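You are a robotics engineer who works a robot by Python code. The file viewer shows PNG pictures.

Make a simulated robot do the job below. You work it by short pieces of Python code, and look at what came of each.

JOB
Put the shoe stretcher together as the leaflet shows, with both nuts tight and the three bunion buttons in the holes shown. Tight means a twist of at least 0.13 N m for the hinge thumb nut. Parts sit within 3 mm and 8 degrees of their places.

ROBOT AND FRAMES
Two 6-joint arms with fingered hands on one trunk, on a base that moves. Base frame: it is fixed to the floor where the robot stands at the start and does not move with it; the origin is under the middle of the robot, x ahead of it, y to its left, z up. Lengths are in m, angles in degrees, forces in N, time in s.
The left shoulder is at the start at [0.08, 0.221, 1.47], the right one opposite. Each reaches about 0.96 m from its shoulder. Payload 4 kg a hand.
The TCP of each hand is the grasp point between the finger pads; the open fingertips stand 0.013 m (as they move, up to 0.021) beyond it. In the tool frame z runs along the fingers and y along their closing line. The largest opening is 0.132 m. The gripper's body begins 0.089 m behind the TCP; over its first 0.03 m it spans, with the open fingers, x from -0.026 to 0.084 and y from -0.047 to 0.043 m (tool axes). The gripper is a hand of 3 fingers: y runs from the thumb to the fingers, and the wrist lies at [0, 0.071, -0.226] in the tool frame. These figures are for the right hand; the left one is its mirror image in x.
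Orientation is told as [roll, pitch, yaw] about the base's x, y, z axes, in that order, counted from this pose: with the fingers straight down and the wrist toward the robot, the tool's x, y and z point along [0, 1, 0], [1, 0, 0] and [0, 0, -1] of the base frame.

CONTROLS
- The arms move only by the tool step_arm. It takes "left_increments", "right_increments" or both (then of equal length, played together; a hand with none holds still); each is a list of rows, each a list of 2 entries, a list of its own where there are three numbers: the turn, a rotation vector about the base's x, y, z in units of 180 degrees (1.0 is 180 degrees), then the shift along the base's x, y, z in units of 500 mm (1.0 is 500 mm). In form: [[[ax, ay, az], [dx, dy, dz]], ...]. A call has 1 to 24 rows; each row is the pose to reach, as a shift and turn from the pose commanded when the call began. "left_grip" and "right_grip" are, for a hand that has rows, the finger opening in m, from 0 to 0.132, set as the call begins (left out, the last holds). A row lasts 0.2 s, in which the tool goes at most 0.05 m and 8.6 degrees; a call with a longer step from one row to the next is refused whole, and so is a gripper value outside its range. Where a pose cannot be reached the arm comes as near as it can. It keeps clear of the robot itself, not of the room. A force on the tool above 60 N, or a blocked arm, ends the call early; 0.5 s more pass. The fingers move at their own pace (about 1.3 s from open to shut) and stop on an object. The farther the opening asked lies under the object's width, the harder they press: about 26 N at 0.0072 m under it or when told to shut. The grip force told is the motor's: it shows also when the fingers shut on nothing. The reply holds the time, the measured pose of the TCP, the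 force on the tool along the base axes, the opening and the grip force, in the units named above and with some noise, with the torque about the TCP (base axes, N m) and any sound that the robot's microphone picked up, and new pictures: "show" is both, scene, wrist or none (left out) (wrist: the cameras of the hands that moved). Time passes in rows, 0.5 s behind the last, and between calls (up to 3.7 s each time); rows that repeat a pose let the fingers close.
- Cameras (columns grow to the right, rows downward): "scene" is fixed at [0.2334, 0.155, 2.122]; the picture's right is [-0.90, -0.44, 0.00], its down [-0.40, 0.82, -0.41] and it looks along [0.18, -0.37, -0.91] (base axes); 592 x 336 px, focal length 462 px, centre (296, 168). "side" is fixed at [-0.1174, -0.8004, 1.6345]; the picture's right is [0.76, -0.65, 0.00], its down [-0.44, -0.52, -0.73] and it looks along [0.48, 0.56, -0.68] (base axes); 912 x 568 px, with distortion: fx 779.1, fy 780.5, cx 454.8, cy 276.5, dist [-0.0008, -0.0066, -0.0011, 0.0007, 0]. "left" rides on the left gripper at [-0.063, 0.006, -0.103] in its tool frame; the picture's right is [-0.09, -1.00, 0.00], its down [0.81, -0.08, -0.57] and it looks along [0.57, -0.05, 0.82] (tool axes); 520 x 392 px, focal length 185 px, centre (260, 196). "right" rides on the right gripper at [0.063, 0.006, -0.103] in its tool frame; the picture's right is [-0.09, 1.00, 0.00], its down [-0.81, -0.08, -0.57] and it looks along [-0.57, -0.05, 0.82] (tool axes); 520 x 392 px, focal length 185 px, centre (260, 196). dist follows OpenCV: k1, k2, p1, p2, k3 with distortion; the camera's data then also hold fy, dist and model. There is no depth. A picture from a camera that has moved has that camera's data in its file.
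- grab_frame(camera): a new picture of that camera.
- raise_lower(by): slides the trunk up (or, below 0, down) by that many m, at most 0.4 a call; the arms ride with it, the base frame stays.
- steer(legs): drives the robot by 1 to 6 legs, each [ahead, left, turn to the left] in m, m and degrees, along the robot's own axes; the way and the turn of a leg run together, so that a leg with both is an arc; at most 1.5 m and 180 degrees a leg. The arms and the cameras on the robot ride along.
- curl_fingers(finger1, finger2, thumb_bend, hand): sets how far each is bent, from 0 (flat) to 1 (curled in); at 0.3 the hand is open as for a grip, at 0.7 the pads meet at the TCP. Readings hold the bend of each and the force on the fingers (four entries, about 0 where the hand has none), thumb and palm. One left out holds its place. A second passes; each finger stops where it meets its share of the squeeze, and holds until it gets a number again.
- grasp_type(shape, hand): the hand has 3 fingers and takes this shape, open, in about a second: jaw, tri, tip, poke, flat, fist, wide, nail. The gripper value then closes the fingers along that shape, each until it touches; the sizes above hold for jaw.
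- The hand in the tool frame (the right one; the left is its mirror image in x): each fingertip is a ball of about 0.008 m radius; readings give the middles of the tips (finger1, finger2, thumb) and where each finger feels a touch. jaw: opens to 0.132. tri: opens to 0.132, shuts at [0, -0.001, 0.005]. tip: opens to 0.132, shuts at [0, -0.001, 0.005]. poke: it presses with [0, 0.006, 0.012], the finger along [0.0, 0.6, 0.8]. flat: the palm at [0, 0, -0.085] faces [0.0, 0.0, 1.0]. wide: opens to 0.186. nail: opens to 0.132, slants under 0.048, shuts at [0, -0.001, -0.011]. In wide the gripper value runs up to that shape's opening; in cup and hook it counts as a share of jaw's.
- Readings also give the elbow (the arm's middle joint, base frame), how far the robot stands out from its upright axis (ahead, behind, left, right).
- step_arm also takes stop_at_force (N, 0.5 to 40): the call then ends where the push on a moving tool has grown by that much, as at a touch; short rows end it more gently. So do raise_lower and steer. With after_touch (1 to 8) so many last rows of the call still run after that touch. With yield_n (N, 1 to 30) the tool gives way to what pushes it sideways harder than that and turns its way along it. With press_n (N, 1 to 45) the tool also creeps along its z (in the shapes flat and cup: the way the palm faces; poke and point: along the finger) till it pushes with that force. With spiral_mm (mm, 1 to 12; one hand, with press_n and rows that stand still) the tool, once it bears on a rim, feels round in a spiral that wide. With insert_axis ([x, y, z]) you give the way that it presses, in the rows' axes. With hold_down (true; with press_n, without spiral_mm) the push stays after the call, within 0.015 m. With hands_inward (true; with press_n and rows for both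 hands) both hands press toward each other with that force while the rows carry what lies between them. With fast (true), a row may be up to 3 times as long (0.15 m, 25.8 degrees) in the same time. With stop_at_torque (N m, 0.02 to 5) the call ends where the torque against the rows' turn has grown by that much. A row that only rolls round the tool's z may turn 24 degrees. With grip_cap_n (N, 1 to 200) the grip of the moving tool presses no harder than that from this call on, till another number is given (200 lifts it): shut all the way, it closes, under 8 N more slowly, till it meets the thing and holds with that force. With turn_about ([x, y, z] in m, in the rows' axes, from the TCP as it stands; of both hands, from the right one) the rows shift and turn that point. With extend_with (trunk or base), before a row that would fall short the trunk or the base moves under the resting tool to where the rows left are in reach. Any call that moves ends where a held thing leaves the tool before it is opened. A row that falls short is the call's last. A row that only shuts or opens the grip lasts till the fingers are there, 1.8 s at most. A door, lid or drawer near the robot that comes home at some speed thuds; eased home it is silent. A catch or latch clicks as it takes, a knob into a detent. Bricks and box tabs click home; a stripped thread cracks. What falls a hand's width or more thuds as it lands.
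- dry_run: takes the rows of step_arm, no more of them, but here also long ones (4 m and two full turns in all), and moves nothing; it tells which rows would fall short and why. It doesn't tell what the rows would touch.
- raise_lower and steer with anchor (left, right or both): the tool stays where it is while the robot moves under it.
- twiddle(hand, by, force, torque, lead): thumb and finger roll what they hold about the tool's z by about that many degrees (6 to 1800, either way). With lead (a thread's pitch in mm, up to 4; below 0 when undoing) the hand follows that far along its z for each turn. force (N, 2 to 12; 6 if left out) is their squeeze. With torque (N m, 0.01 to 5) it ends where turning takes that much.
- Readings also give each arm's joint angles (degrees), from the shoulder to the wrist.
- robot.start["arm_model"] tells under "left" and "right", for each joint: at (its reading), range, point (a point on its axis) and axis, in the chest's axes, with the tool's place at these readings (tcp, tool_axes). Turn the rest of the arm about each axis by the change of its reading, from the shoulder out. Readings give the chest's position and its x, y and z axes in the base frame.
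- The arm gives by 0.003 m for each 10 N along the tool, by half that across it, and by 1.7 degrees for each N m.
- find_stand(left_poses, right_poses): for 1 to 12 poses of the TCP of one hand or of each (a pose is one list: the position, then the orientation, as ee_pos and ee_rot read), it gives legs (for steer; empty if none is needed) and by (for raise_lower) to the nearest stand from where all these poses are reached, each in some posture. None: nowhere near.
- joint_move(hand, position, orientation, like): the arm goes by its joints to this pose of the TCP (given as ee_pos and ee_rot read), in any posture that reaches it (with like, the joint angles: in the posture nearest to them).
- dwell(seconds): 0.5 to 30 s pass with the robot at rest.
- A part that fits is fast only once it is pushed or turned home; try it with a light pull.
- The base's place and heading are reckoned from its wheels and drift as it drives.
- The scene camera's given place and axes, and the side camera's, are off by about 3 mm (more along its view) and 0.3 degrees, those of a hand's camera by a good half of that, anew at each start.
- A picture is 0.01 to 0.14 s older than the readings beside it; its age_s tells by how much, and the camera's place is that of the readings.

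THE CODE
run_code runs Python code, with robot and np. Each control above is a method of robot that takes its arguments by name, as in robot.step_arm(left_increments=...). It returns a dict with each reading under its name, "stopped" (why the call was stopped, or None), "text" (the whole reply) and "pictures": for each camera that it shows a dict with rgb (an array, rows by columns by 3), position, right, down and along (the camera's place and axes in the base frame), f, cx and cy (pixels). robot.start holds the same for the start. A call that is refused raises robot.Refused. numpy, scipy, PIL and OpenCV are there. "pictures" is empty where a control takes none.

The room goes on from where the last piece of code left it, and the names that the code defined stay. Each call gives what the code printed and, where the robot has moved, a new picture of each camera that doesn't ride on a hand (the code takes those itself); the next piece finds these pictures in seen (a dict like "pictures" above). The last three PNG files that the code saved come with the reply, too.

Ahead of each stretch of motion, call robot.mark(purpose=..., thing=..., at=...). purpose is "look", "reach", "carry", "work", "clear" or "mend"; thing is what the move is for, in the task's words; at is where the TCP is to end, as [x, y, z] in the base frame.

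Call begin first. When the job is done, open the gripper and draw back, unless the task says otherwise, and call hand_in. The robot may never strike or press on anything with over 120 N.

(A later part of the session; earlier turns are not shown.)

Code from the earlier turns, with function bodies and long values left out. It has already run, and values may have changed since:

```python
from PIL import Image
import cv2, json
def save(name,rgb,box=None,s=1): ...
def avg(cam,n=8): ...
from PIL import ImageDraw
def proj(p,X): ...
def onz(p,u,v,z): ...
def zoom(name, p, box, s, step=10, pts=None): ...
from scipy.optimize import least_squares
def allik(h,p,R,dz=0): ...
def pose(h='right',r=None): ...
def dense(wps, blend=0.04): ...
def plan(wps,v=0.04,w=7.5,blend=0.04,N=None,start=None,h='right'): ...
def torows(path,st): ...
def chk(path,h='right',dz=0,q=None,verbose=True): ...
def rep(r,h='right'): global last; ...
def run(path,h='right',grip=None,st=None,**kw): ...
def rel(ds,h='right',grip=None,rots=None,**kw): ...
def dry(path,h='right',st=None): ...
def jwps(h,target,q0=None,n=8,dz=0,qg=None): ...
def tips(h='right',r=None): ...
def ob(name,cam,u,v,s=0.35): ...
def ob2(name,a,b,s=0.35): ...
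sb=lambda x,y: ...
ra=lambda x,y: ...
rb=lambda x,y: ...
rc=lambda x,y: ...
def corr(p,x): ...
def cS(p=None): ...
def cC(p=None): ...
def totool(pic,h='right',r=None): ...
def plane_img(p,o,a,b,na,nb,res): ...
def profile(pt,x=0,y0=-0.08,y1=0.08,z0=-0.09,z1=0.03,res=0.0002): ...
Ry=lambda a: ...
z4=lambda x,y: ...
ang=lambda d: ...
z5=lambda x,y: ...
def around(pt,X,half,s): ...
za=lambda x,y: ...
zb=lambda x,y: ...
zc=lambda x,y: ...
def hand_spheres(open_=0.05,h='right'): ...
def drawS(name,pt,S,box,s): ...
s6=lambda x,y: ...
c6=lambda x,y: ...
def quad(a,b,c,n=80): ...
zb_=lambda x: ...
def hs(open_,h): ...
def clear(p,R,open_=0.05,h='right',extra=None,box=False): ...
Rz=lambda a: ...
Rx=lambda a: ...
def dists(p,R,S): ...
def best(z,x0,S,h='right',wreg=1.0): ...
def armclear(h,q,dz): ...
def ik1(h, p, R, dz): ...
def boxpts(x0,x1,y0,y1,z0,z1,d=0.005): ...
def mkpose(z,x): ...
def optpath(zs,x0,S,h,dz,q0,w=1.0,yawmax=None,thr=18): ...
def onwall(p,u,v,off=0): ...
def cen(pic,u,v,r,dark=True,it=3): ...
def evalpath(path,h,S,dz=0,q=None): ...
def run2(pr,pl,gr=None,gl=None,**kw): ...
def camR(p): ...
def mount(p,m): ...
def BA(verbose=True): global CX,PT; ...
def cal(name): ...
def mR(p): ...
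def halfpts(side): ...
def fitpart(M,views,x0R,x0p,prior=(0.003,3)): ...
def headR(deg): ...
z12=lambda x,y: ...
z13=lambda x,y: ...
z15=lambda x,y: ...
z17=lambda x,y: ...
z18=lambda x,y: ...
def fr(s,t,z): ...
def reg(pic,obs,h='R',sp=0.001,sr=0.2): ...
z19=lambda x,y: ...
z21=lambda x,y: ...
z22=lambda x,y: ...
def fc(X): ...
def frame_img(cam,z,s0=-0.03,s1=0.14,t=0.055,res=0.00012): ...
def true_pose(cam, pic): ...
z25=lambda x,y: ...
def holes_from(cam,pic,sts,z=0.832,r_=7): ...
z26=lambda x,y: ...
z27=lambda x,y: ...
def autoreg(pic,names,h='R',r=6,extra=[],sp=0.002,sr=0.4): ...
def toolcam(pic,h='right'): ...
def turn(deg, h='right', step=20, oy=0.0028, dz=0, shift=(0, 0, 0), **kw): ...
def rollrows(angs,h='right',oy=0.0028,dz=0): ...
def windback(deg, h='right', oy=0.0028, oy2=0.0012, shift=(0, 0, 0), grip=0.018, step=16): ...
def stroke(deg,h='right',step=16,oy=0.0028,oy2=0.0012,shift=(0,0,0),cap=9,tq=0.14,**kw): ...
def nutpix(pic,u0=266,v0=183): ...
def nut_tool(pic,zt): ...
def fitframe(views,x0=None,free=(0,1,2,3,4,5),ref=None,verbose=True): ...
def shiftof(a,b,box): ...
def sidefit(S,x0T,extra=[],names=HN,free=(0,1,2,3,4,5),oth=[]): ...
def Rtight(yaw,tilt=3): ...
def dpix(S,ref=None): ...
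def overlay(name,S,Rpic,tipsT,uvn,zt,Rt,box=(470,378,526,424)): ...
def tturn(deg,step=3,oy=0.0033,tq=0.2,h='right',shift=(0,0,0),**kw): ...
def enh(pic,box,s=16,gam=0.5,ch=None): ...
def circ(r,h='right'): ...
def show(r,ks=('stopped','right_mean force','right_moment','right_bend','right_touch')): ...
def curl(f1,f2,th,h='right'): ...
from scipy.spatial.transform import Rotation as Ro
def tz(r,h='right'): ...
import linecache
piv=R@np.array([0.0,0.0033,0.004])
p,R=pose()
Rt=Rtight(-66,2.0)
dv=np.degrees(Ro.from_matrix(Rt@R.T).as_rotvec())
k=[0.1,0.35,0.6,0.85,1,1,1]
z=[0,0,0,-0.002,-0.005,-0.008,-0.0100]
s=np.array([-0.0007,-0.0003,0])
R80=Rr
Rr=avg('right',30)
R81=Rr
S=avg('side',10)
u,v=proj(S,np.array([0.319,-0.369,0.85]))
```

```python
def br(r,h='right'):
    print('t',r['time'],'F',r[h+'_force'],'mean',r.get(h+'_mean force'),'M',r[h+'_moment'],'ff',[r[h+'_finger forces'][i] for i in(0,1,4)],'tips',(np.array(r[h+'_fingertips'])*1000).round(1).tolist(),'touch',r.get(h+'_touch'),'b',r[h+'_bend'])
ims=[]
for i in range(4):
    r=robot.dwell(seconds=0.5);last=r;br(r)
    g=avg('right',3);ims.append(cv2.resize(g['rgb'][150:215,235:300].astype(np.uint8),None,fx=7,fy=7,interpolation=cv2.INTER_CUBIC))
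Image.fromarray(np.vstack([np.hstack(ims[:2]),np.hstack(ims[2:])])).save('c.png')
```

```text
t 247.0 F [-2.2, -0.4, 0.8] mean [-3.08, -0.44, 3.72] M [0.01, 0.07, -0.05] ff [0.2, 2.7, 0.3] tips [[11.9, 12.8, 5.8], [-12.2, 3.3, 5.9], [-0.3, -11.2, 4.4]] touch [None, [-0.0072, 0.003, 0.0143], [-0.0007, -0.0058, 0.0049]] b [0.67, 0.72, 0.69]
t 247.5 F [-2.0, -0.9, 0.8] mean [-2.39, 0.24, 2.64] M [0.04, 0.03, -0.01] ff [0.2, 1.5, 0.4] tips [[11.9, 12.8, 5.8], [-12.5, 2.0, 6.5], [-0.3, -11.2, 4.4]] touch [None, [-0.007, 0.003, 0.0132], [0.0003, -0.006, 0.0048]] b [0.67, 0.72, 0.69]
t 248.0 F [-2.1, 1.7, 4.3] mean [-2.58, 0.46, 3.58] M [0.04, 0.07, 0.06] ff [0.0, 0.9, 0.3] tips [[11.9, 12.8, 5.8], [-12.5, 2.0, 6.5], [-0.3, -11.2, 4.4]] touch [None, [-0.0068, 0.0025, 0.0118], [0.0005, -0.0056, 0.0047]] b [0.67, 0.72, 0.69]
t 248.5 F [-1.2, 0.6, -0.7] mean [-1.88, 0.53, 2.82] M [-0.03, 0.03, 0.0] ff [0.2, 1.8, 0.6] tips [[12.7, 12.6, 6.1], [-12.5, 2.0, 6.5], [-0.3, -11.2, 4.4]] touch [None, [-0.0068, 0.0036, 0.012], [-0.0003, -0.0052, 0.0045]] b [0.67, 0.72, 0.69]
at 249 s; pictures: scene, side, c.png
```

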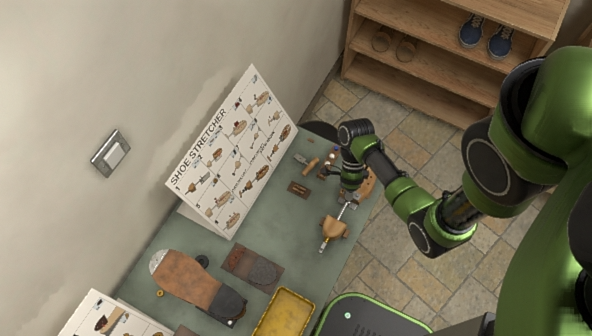

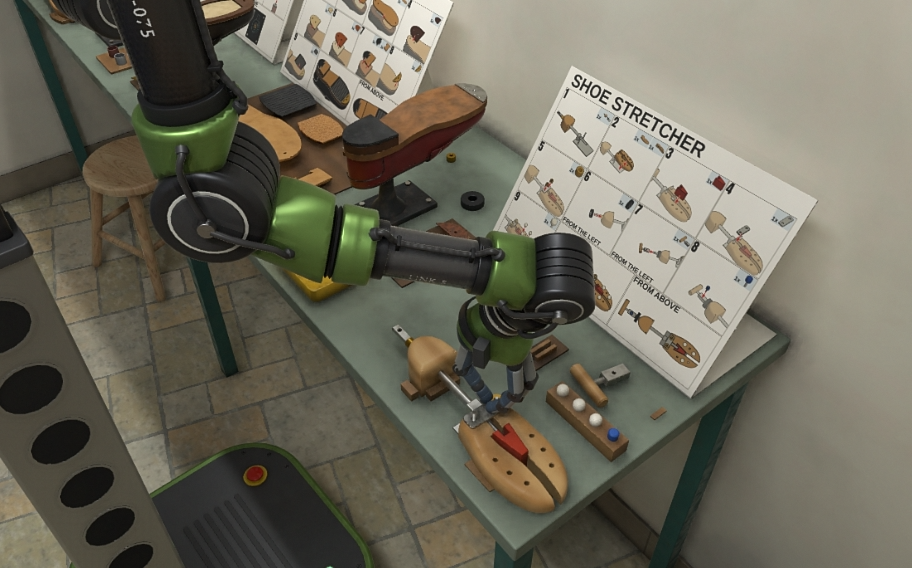

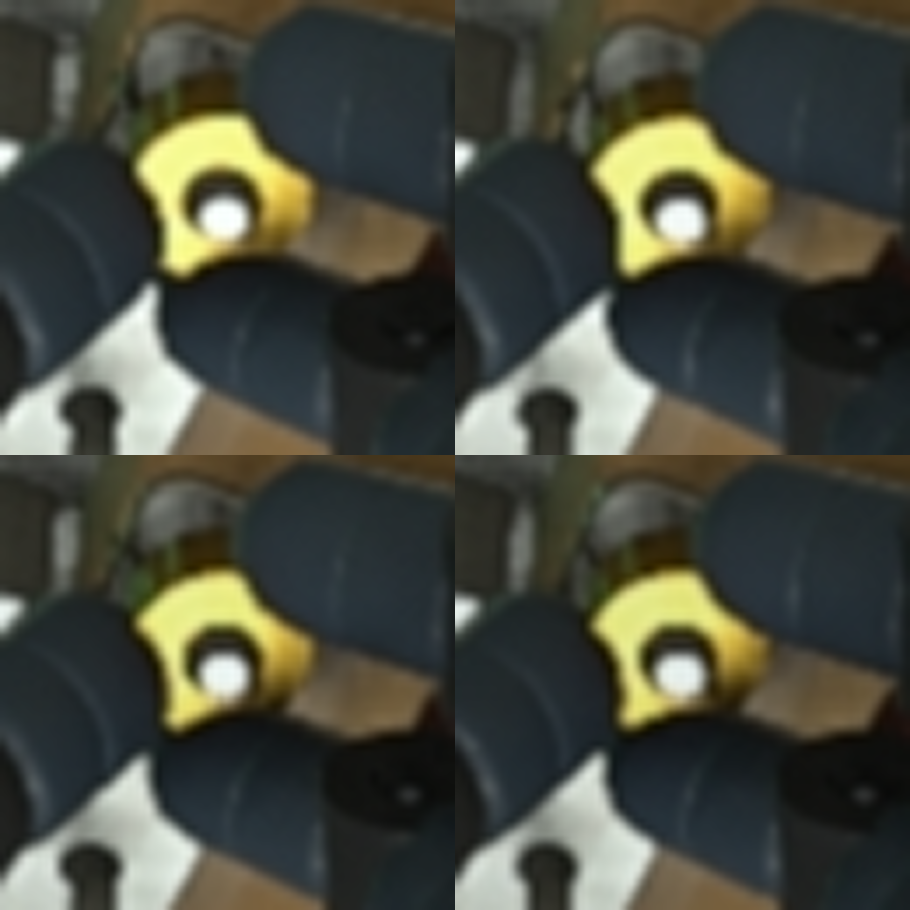

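```python
robot.mark(purpose='clear',thing='first hinge thumb nut',at=[0.312,-0.376,0.892])
p,R=pose()
sx=-R[:,0]*0.0015; sx[2]=0
r=rel([sx*0.6,sx,sx+[0,0,0.006],sx+[-0.002,-0.002,0.018],sx+[-0.005,-0.004,0.029],sx+[-0.007,-0.006,0.035]],rots=[[0,0,0],[0,0,0],[0,0,0],[0,0,-6],[0,0,-14],[0,0,-22]],grip=0.04,grip_cap_n=200)
r=robot.grasp_type(shape='flat',hand='right');last=r;br(r);print(r['right_ee_pos'],r['right_ee_rot'])
Rr=avg('right',6);save('r.png',Rr['rgb'],None,2);R82=Rr
S=avg('side',6);dpix(S)
u,v=proj(S,np.array([0.319,-0.369,0.88]))
save('s.png',S['rgb'],(int(u-90),int(v-90),int(u+90),int(v+70)),5)
```

```text
t 251.1 stopped None
  ee_pos [0.311, -0.3748, 0.8908];  ee_rot [-0.1, -1.9, -88.1];  force [-1.0, 0.6, 0.0];  moment [0.0, -0.01, 0.02];  gripper_width 0.0396;  grasp_force 0.0;  finger forces [0.1, 0.0, 0.0, 0.0, 0.0, 0.0];  fingertips [[0.0121, 0.0276, 0.0056], [-0.0116, 0.0284, 0.0054], [-0.0003, -0.0295, 0.005]];  joint angles [43.1, -8.1, 0.0, 89.7, 27.3, -108.4, 47.4]; chest [0.0033, 0.0003, 1.5843]
  | right joints allow a turn about the tool's z of: [120.0, -20.0]
t 252.0 F [-0.7, 0.3, 0.4] mean None M [-0.01, 0.01, -0.05] ff [0.0, 0.1, 0.0] tips [[12.5, 24.3, 16.5], [-11.8, 25.3, 16.4], [0.2, 23.0, 1.7]] touch None b [0.56, 0.56, 0.0]
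[0.3112, -0.3747, 0.8908] [0.0, -1.9, -88.0]
hA1 [-1.08 -0.05] hA2 [-1.74  0.38] hA3 [-2.03  0.89] hB1 [ 0.15 -0.38] hB2 [-0.01 -0.32] hB3 [-0.44 -0.19] tang [ 1.41 -1.16]
at 252 s; pictures: scene, side, r.png, s.png
```

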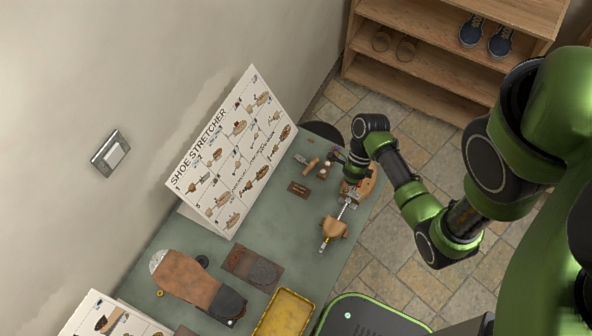

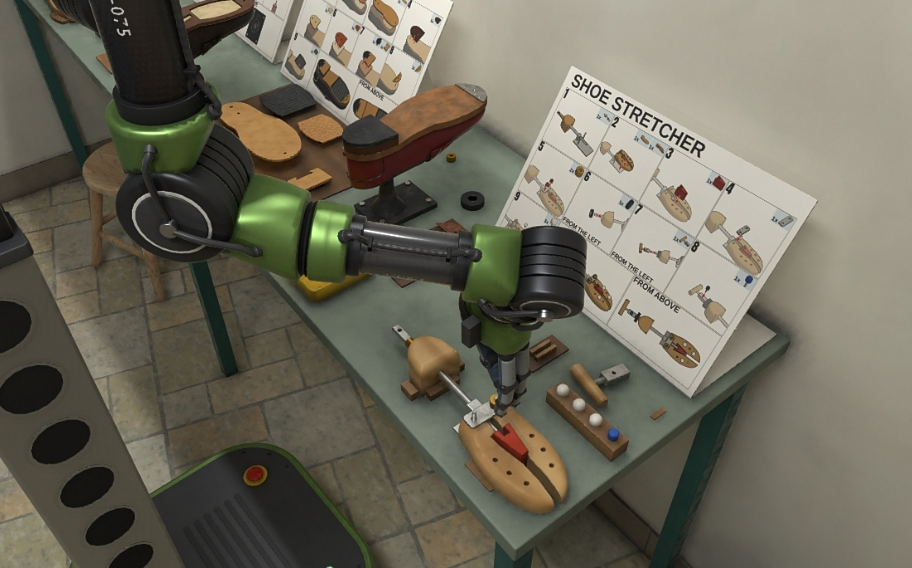

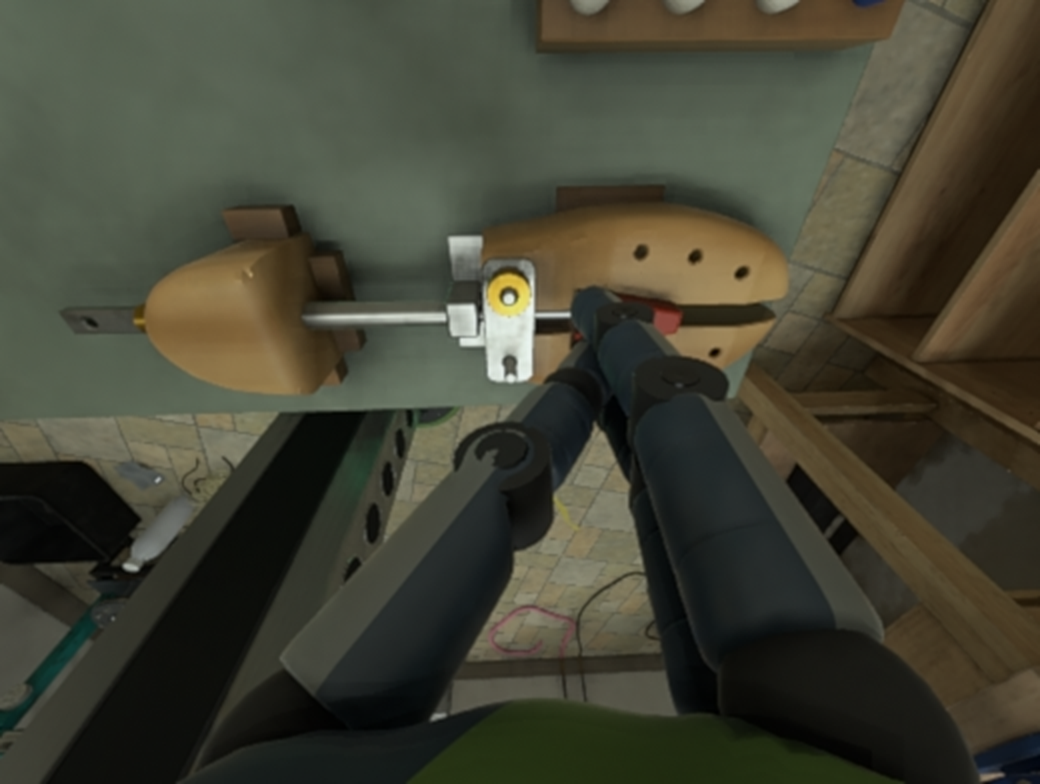

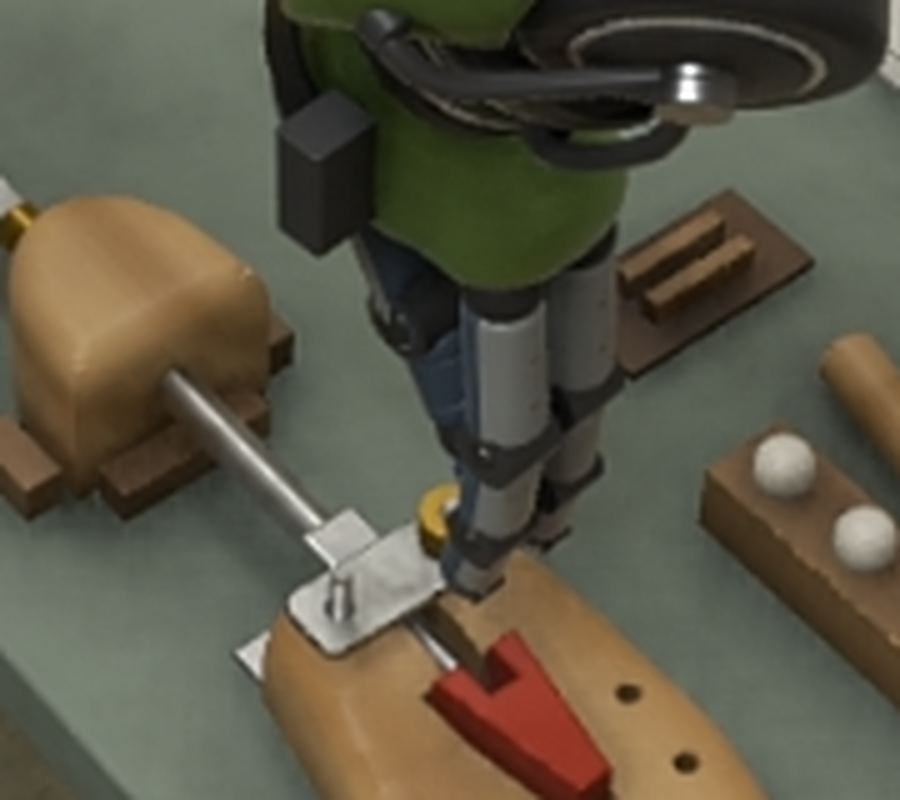

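```python
zoom('a.png',R82,(225,115,285,200),12,step=5)
c=mR(R82)
un=nutpix(R82,255,147);print(un)
print('nut by hand cam',onz(c,*un,0.8525))
p,R=pose()
def thumb_pose(X,yaw,tilt,ty=-0.064,tz=0.004):
    R=Rtight(yaw,tilt);return np.array(X)-R@np.array([0,ty,tz]),R
nut=np.array([0.3215,-0.3712,0.853])
print(Rtight(0,10)@np.array([0,-0.064,0]),Rtight(0,10)@np.array([0,0,-0.2]))
for yaw in(-135,-150,-165,-180):
    for tilt in(0,10,15):
        az=np.radians(0)
        X=nut+[0.0102*np.cos(az),0.0102*np.sin(az),-0.005]
        P,Rt=thumb_pose(X,yaw,tilt)
        pth=plan([(P+[0,0,0.02],Rt),(P,Rt)])
        print(yaw,tilt,P.round(3),len(pth),dry(pth)[:200])
```

```text
[254.4992 148.275 ]
nut by hand cam [ 0.3202 -0.373   0.8525]
[-0.063   0.     -0.0111] [-0.0347  0.      0.197 ]
-135 0 [ 0.286 -0.416  0.852] 9 every row is in reach
-135 10 [ 0.288 -0.415  0.863] 9 every row is in reach
-135 15 [ 0.289 -0.414  0.868] 9 every row is in reach
-150 0 [ 0.276 -0.403  0.852] 11 every row is in reach
-150 10 [ 0.278 -0.402  0.863] 11 every row is in reach
-150 15 [ 0.279 -0.402  0.868] 11 every row is in reach
-165 0 [ 0.27  -0.388  0.852] 13 every row is in reach
-165 10 [ 0.271 -0.387  0.863] 13 every row is in reach
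-165 15 [ 0.273 -0.387  0.868] 13 every row is in reach
-180 0 [ 0.268 -0.371  0.852] 15 every row is in reach
-180 10 [ 0.269 -0.371  0.863] 15 every row is in reach
-180 15 [ 0.271 -0.371  0.868] 15 every row is in reach
at 252 s; pictures: scene, side, a.png
```

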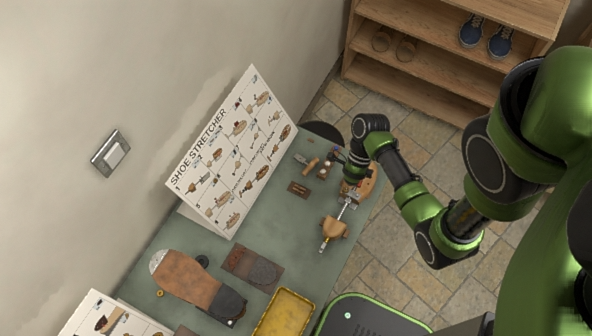

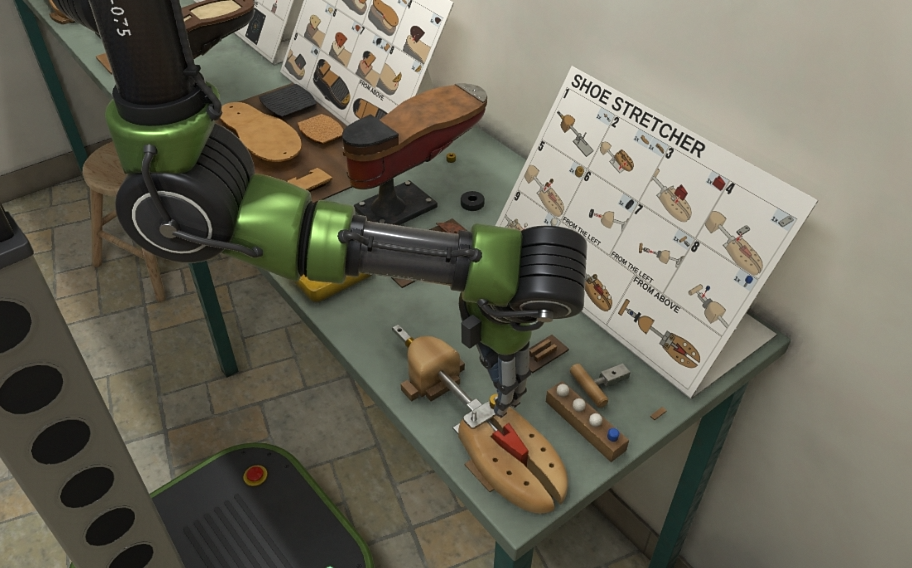

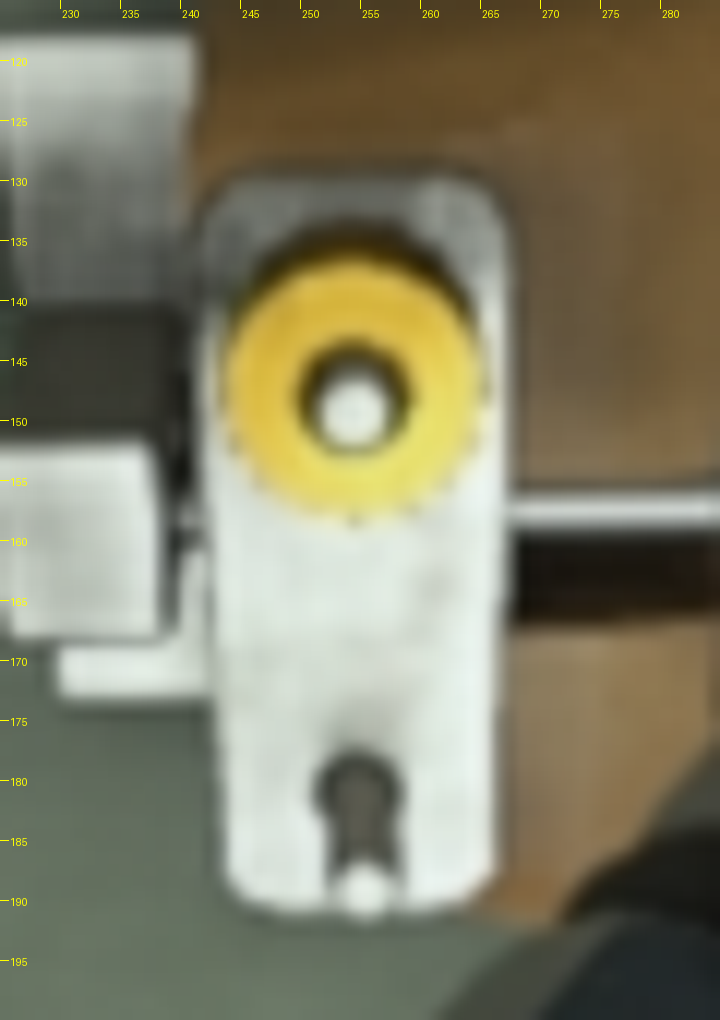

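```python
nut=np.array([0.3202,-0.3728,0.8515])
az=np.radians(10)
X=nut+[0.0102*np.cos(az),0.0102*np.sin(az),0.0078+0.012]
P,Rt=thumb_pose(X,-175,10)
robot.mark(purpose='reach',thing='first hinge thumb nut',at=P.round(4).tolist())
r=robot.grasp_type(shape='jaw',hand='right');last=r;br(r)
p,R=pose()
pth=plan([((p+P)/2+[0,0,0.004],Rtight(-131,6)),(P,Rt)],w=8.3);print(len(pth),dry(pth))
r=run(pth,grip=0.11);br(r)
R83=avg('right',10);S83=avg('side',8)
save('r.png',R83['rgb'],(90,100,290,260),5)
u,v=proj(S83,nut)
save('s.png',S83['rgb'],(int(u-80),int(v-80),int(u+60),int(v+50)),6)
```

```text
t 252.9 F [-0.7, 0.2, 0.4] mean None M [-0.02, 0.0, 0.0] ff [0.1, 0.0, 0.0] tips [[11.9, 71.0, 6.9], [-12.0, 70.9, 7.7], [-0.2, -69.0, 6.9]] touch None b [0.32, 0.31, 0.26]
13 every row is in reach
t 256.1 stopped None
  ee_pos [0.268, -0.3753, 0.8876];  ee_rot [0.1, -10.5, -175.1];  force [0.9, -0.2, -0.3];  moment [-0.01, -0.01, -0.01];  gripper_width 0.1105;  grasp_force 0.0;  finger forces [0.0, 0.0, 0.0, 0.0, 0.0, 0.0];  fingertips [[0.0123, 0.0626, 0.0057], [-0.0128, 0.0633, 0.0051], [0.0006, -0.0643, 0.0043]];  joint angles [45.1, -22.2, 0.0, 101.4, 25.5, -61.6, 121.1]; chest [0.0011, -0.0002, 1.5846]
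  | right joints allow a turn about the tool's z of: [30.0, -90.0]
t 256.1 F [0.9, -0.2, -0.3] mean None M [-0.01, -0.01, -0.01] ff [0.0, 0.0, 0.0] tips [[12.3, 62.6, 5.7], [-12.8, 63.3, 5.1], [0.6, -64.3, 4.3]] touch None b [0.37, 0.37, 0.36]
at 256 s; pictures: scene, side, r.png, s.png
```

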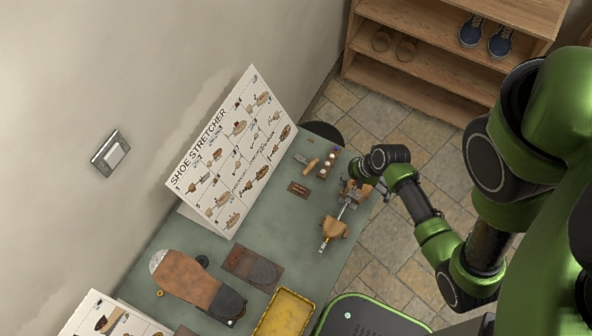

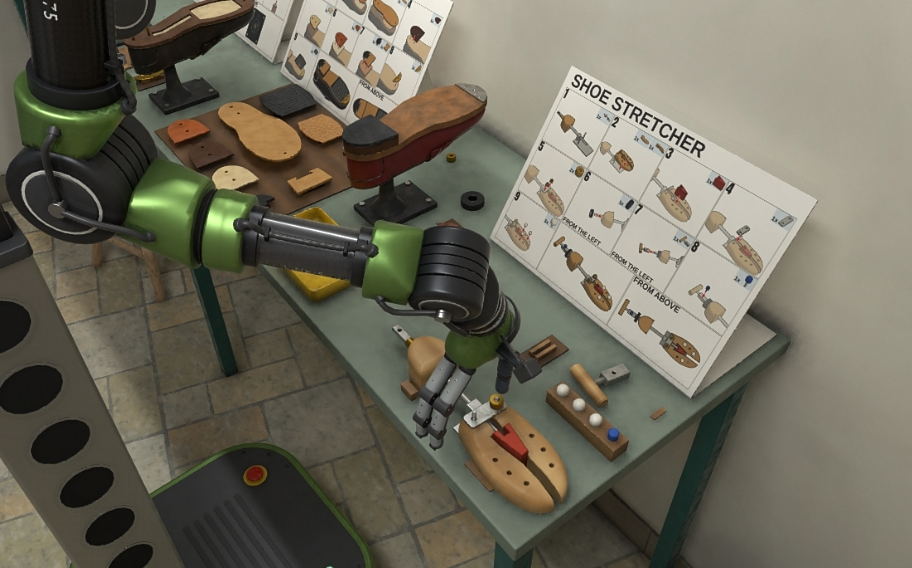

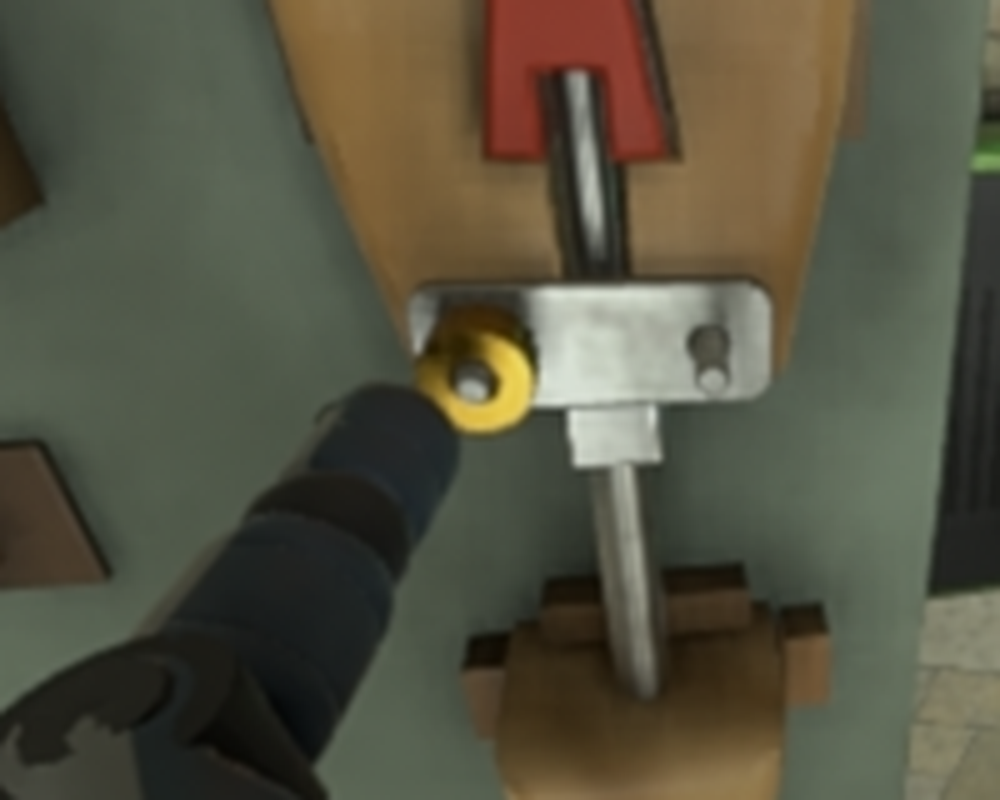

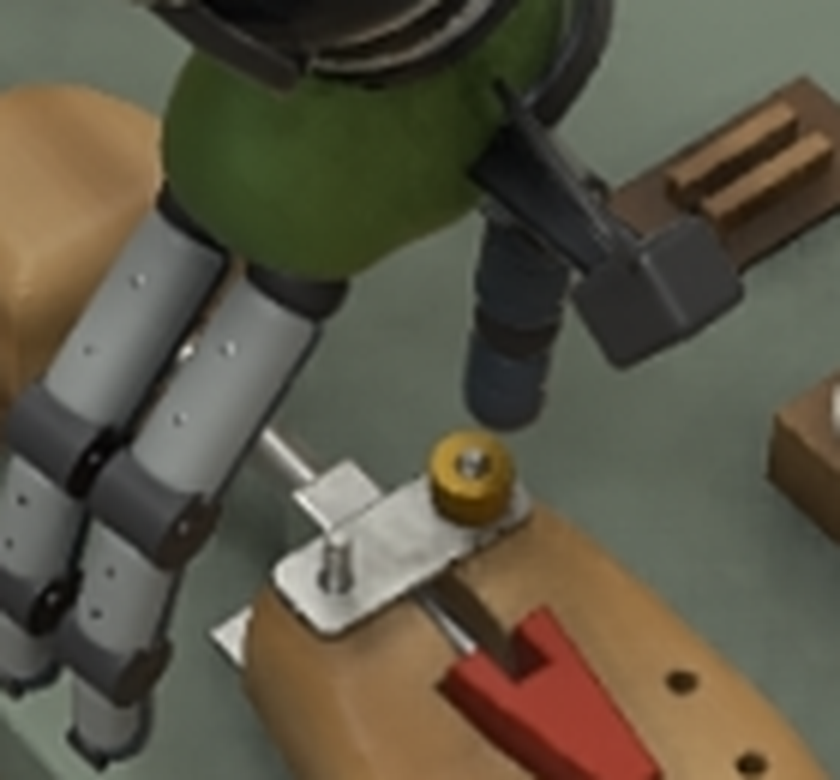

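```python
u,v=proj(S83,nut);b0=np.array([int(u-80),int(v-80)])
def circ_overlay(name,pic,cam,items,box,s):
    zoom(name,pic,box,s,step=5);im=Image.open(name);d=ImageDraw.Draw(im)
    for kind,X,rad in items:
        if kind=='ball':
            dv=X-cam['position'];dv/=np.linalg.norm(dv);e1=np.cross(dv,[0,0,1.]);e1/=np.linalg.norm(e1);e2=np.cross(dv,e1)
        else: e1,e2=np.array([1.,0,0]),np.array([0,1.,0])
        P_=[tuple((proj(cam,X+rad*(np.cos(a)*e1+np.sin(a)*e2))-box[:2])*s) for a in np.linspace(0,6.29,40)]
        d.line(P_,fill=(0,255,0) if kind=='ball' else (255,0,255))
    im.save(name)
ch=mR(R83);cs=cS(S83)
nh=np.array([476,379])/5+[90,100];ns=np.array([472,466])/6+b0
th=np.array([392,452])/5+[90,100];ts=np.array([506,391])/6+b0
def tri2(c1,u1,c2,u2):
    f=lambda X:np.r_[proj(c1,X)-u1,proj(c2,X)-u2]
    s=least_squares(f,np.array([0.32,-0.37,0.85]),x_scale=1e-3);return s.x,s.fun.round(1)
N_,e=tri2(ch,nh,cs,ns);T_,e2=tri2(ch,th,cs,ts);print(N_,e,T_,e2,(T_-N_)*1000)
p,R=pose();print('thumb by reading',p+R@np.array(last['right_fingertips'][2]))
circ_overlay('a.png',R83,ch,[('ball',T_,0.008),('c',N_,0.0085),('c',N_-[0,0,0.01],0.0085)],(150,155,205,210),16)
circ_overlay('b.png',S83,cs,[('ball',T_,0.008),('c',N_,0.0085),('c',N_-[0,0,0.01],0.0085)],(478,372,520,416),20)
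```

```text
[ 0.3169 -0.3761  0.8629] [-0.  -0.  -0.1 -0.1] [ 0.323  -0.3782  0.8848] [-0.  -0.2 -0.2 -0.3] [ 6.0755 -2.1308 21.9356]
thumb by reading [ 0.3303 -0.3706  0.8717]
at 256 s; pictures: a.png, b.png
```

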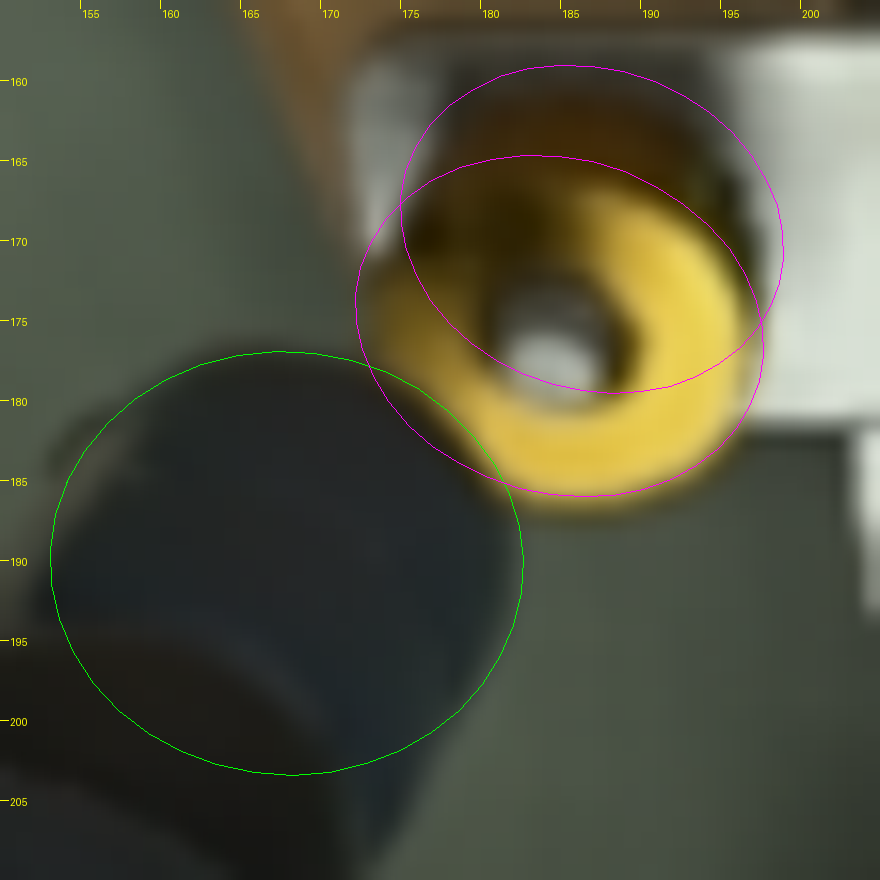

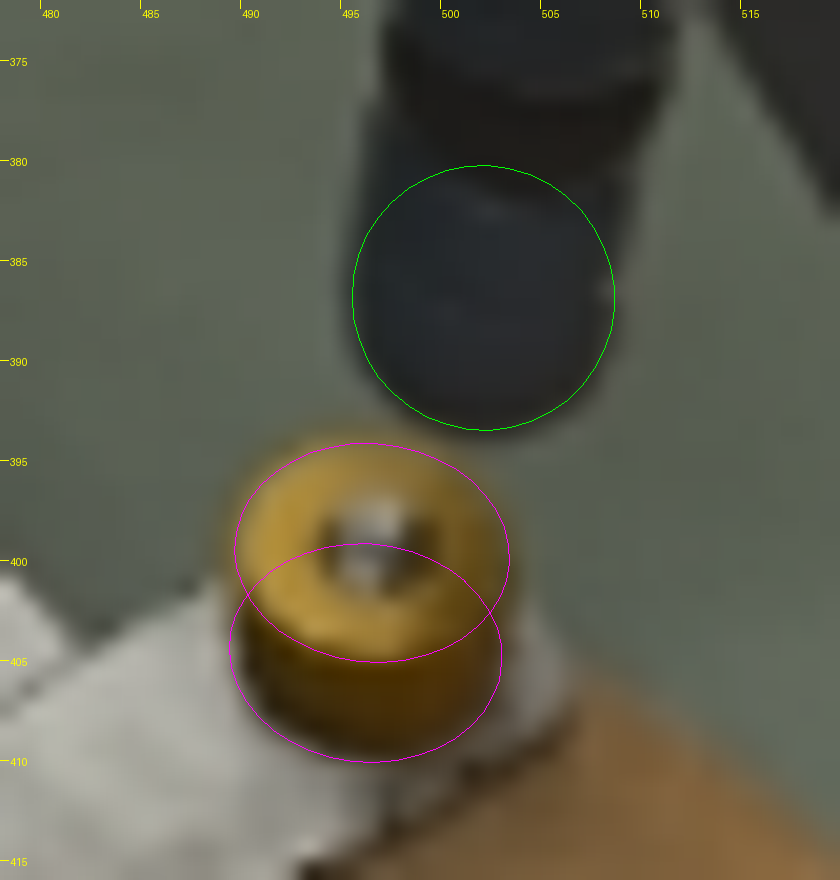

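```python
for dzt in(0.019,0.020,0.021):
    a=onz(cs,496.7,399.6,0.8537);b=onz(cs,502.2,387.0,0.8537+dzt)
    Tt=p+R@np.array(last['right_fingertips'][2])
    b2=onz(ch,168.2,190.4,Tt[2]);a2=onz(ch,185.0,176.2,Tt[2]-dzt)
    print(dzt,'side',((b-a)*1000).round(1),'hand',((b2-a2)*1000).round(1),a.round(4),a2.round(4),b2.round(4))
print(proj(ch,Tt))
```

```text
0.019 side [ 7.8 -0.4 19. ] hand [ 8.2  0.2 19. ] [ 0.3221 -0.3712  0.8537] [ 0.3198 -0.3707  0.8527] [ 0.328  -0.3705  0.8717]
0.02 side [ 7.3 -1.  20. ] hand [ 8.  -0.3 20. ] [ 0.3221 -0.3712  0.8537] [ 0.32   -0.3702  0.8517] [ 0.328  -0.3705  0.8717]
0.021 side [ 6.7 -1.6 21. ] hand [ 7.7 -0.8 21. ] [ 0.3221 -0.3712  0.8537] [ 0.3203 -0.3697  0.8507] [ 0.328  -0.3705  0.8717]
[164.6761 190.6554]
at 256 s; pictures: none, as the robot has not moved
```

```python
robot.mark(purpose='work',thing='first hinge thumb nut',at=[0.270,-0.373,0.870])
s=np.array([0.0019,0.002,0])
r=rel([s*0.7+[0,0,-0.004],s+[0,0,-0.008],s+[0,0,-0.0115],s+[0,0,-0.0145],s+[0,0,-0.0165]],stop_at_force=9);br(r)
def tinfo(r,i=2,h='right'):
    p,R=pose(h,r);c_=np.array(r[h+'_fingertips'][i]);t=(r.get(h+'_touch') or [None]*3)[i]
    print('ball',(p+R@c_).round(4),'contact dir mm',None if t is None else (R@(np.array(t)-c_)*1000).round(1))
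tinfo(r)
R84=avg('right',6);S84=avg('side',6)
zoom('a.png',R84,(150,150,215,210),14,step=5);zoom('b.png',S84,(478,372,520,416),20,step=5)
```

```text
t 257.7 stopped None
  ee_pos [0.27, -0.376, 0.873];  ee_rot [0.2, -9.8, -174.9];  force [2.2, 0.5, 4.1];  moment [0.03, -0.25, 0.01];  gripper_width 0.1096;  grasp_force 0.0;  finger forces [0.1, 0.1, 0.0, 0.0, 3.8, 0.1];  fingertips [[0.0123, 0.0626, 0.0057], [-0.0128, 0.0633, 0.0051], [-0.0001, -0.065, 0.0045]];  joint angles [44.8, -21.5, 0.0, 98.4, 26.5, -59.0, 119.8]; chest [0.0025, -0.0008, 1.5843]
  | right_touch: [-, -, [0.0, -0.0615, 0.0101]]
  | right joints allow a turn about the tool's z of: [30.0, -90.0]
t 257.7 F [2.2, 0.5, 4.1] mean None M [0.03, -0.25, 0.01] ff [0.1, 0.1, 3.8] tips [[12.3, 62.6, 5.7], [-12.8, 63.3, 5.1], [-0.1, -65.0, 4.5]] touch [None, None, [0.0, -0.0615, 0.0101]] b [0.37, 0.37, 0.37]
ball [ 0.333  -0.3703  0.8575] contact dir mm [-4.4 -0.5 -4.9]
at 258 s; pictures: scene, side, a.png, b.png
```

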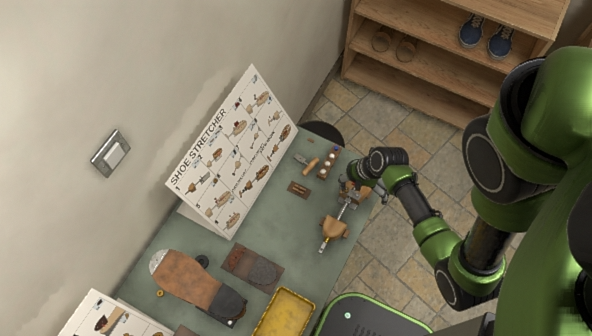

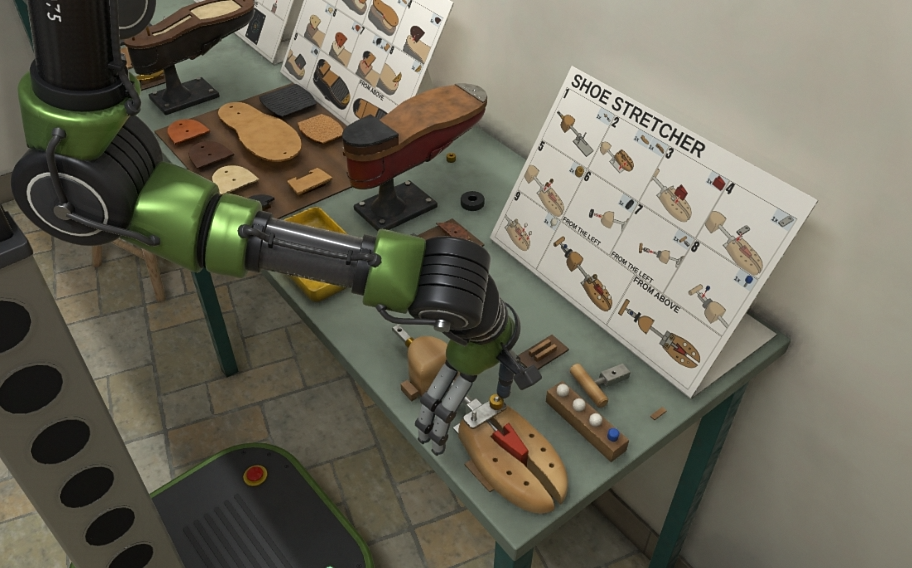

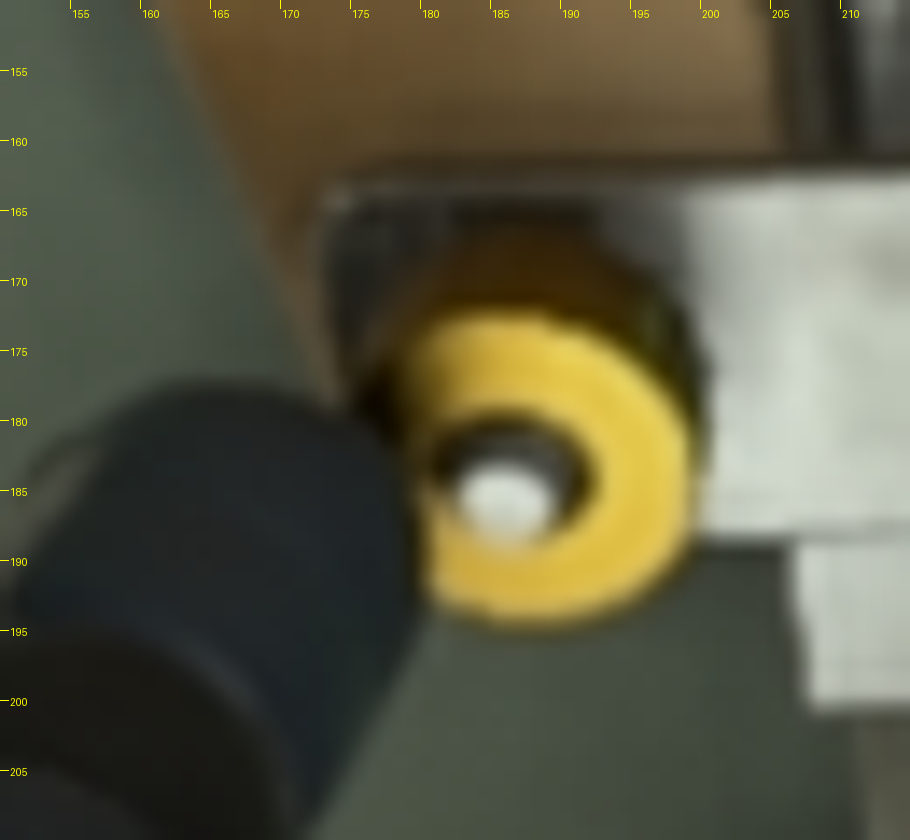

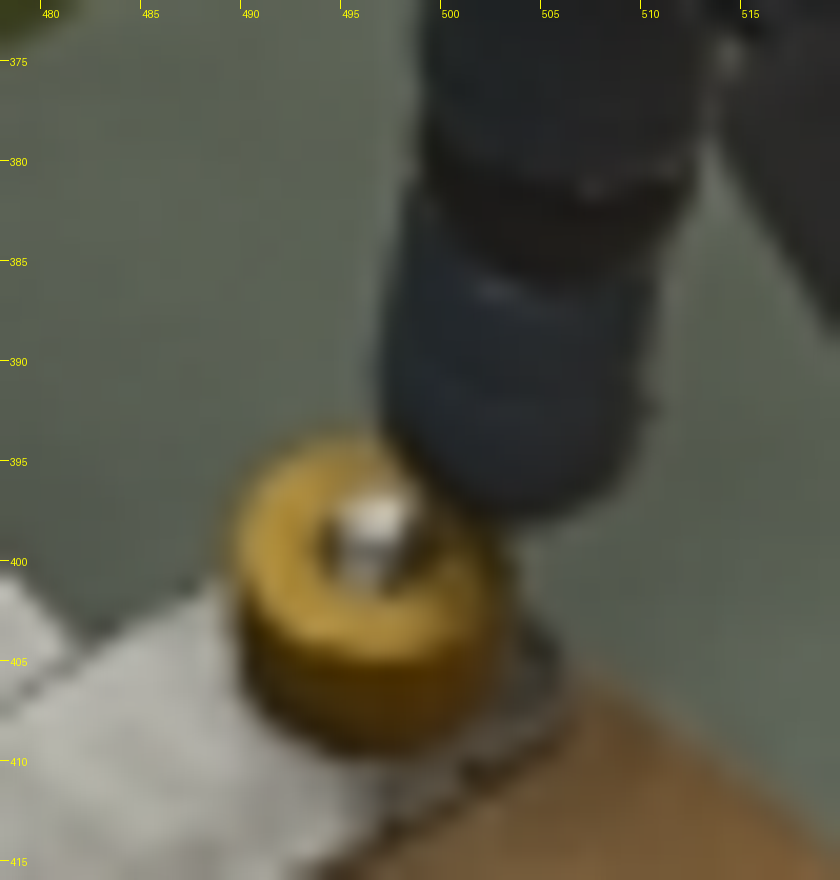

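```python
def mm(*a): return np.array(a,float)*1e-3
r=rel([mm(-1.0,0,3.5),mm(-2.7,-0.2,3.5),mm(-3.0,-0.2,0.5),mm(-3.7,-0.3,-2.5),mm(-4.3,-0.4,-5),mm(-4.3,-0.4,-5),mm(-4.3,-0.4,-5)]);br(r);tinfo(r)
R85=avg('right',6);S85=avg('side',6)
zoom('a.png',R85,(150,150,215,210),14,step=5);zoom('b.png',S85,(478,372,520,416),20,step=5)
```

```text
t 259.7 stopped None
  ee_pos [0.2696, -0.3758, 0.8701];  ee_rot [0.4, -8.9, -175.1];  force [6.4, 0.5, 9.0];  moment [0.07, -0.71, 0.02];  gripper_width 0.1104;  grasp_force 0.0;  finger forces [0.0, 0.0, 0.0, 0.0, 11.3, 0.0];  fingertips [[0.0123, 0.0626, 0.0057], [-0.0128, 0.0633, 0.0051], [-0.0003, -0.066, 0.0046]];  joint angles [45.9, -21.8, 0.0, 98.1, 27.9, -58.4, 117.9]; chest [0.0025, 0.0012, 1.5842]
  | left_mean force: [-0.22, 0.07, -0.42]
  | right_mean force: [5.21, 0.77, 9.71]
  | right_touch: [-, -, [0.0, -0.0617, 0.0087]]
  | right joints allow a turn about the tool's z of: [30.0, -100.0]
t 259.7 F [6.4, 0.5, 9.0] mean [5.21, 0.77, 9.71] M [0.07, -0.71, 0.02] ff [0.0, 0.0, 11.3] tips [[12.3, 62.6, 5.7], [-12.8, 63.3, 5.1], [-0.3, -66.0, 4.6]] touch [None, None, [0.0, -0.0617, 0.0087]] b [0.37, 0.37, 0.36]
ball [ 0.3338 -0.37    0.8553] contact dir mm [-4.8 -0.7 -3.4]
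at 260 s; pictures: scene, side, a.png, b.png
```

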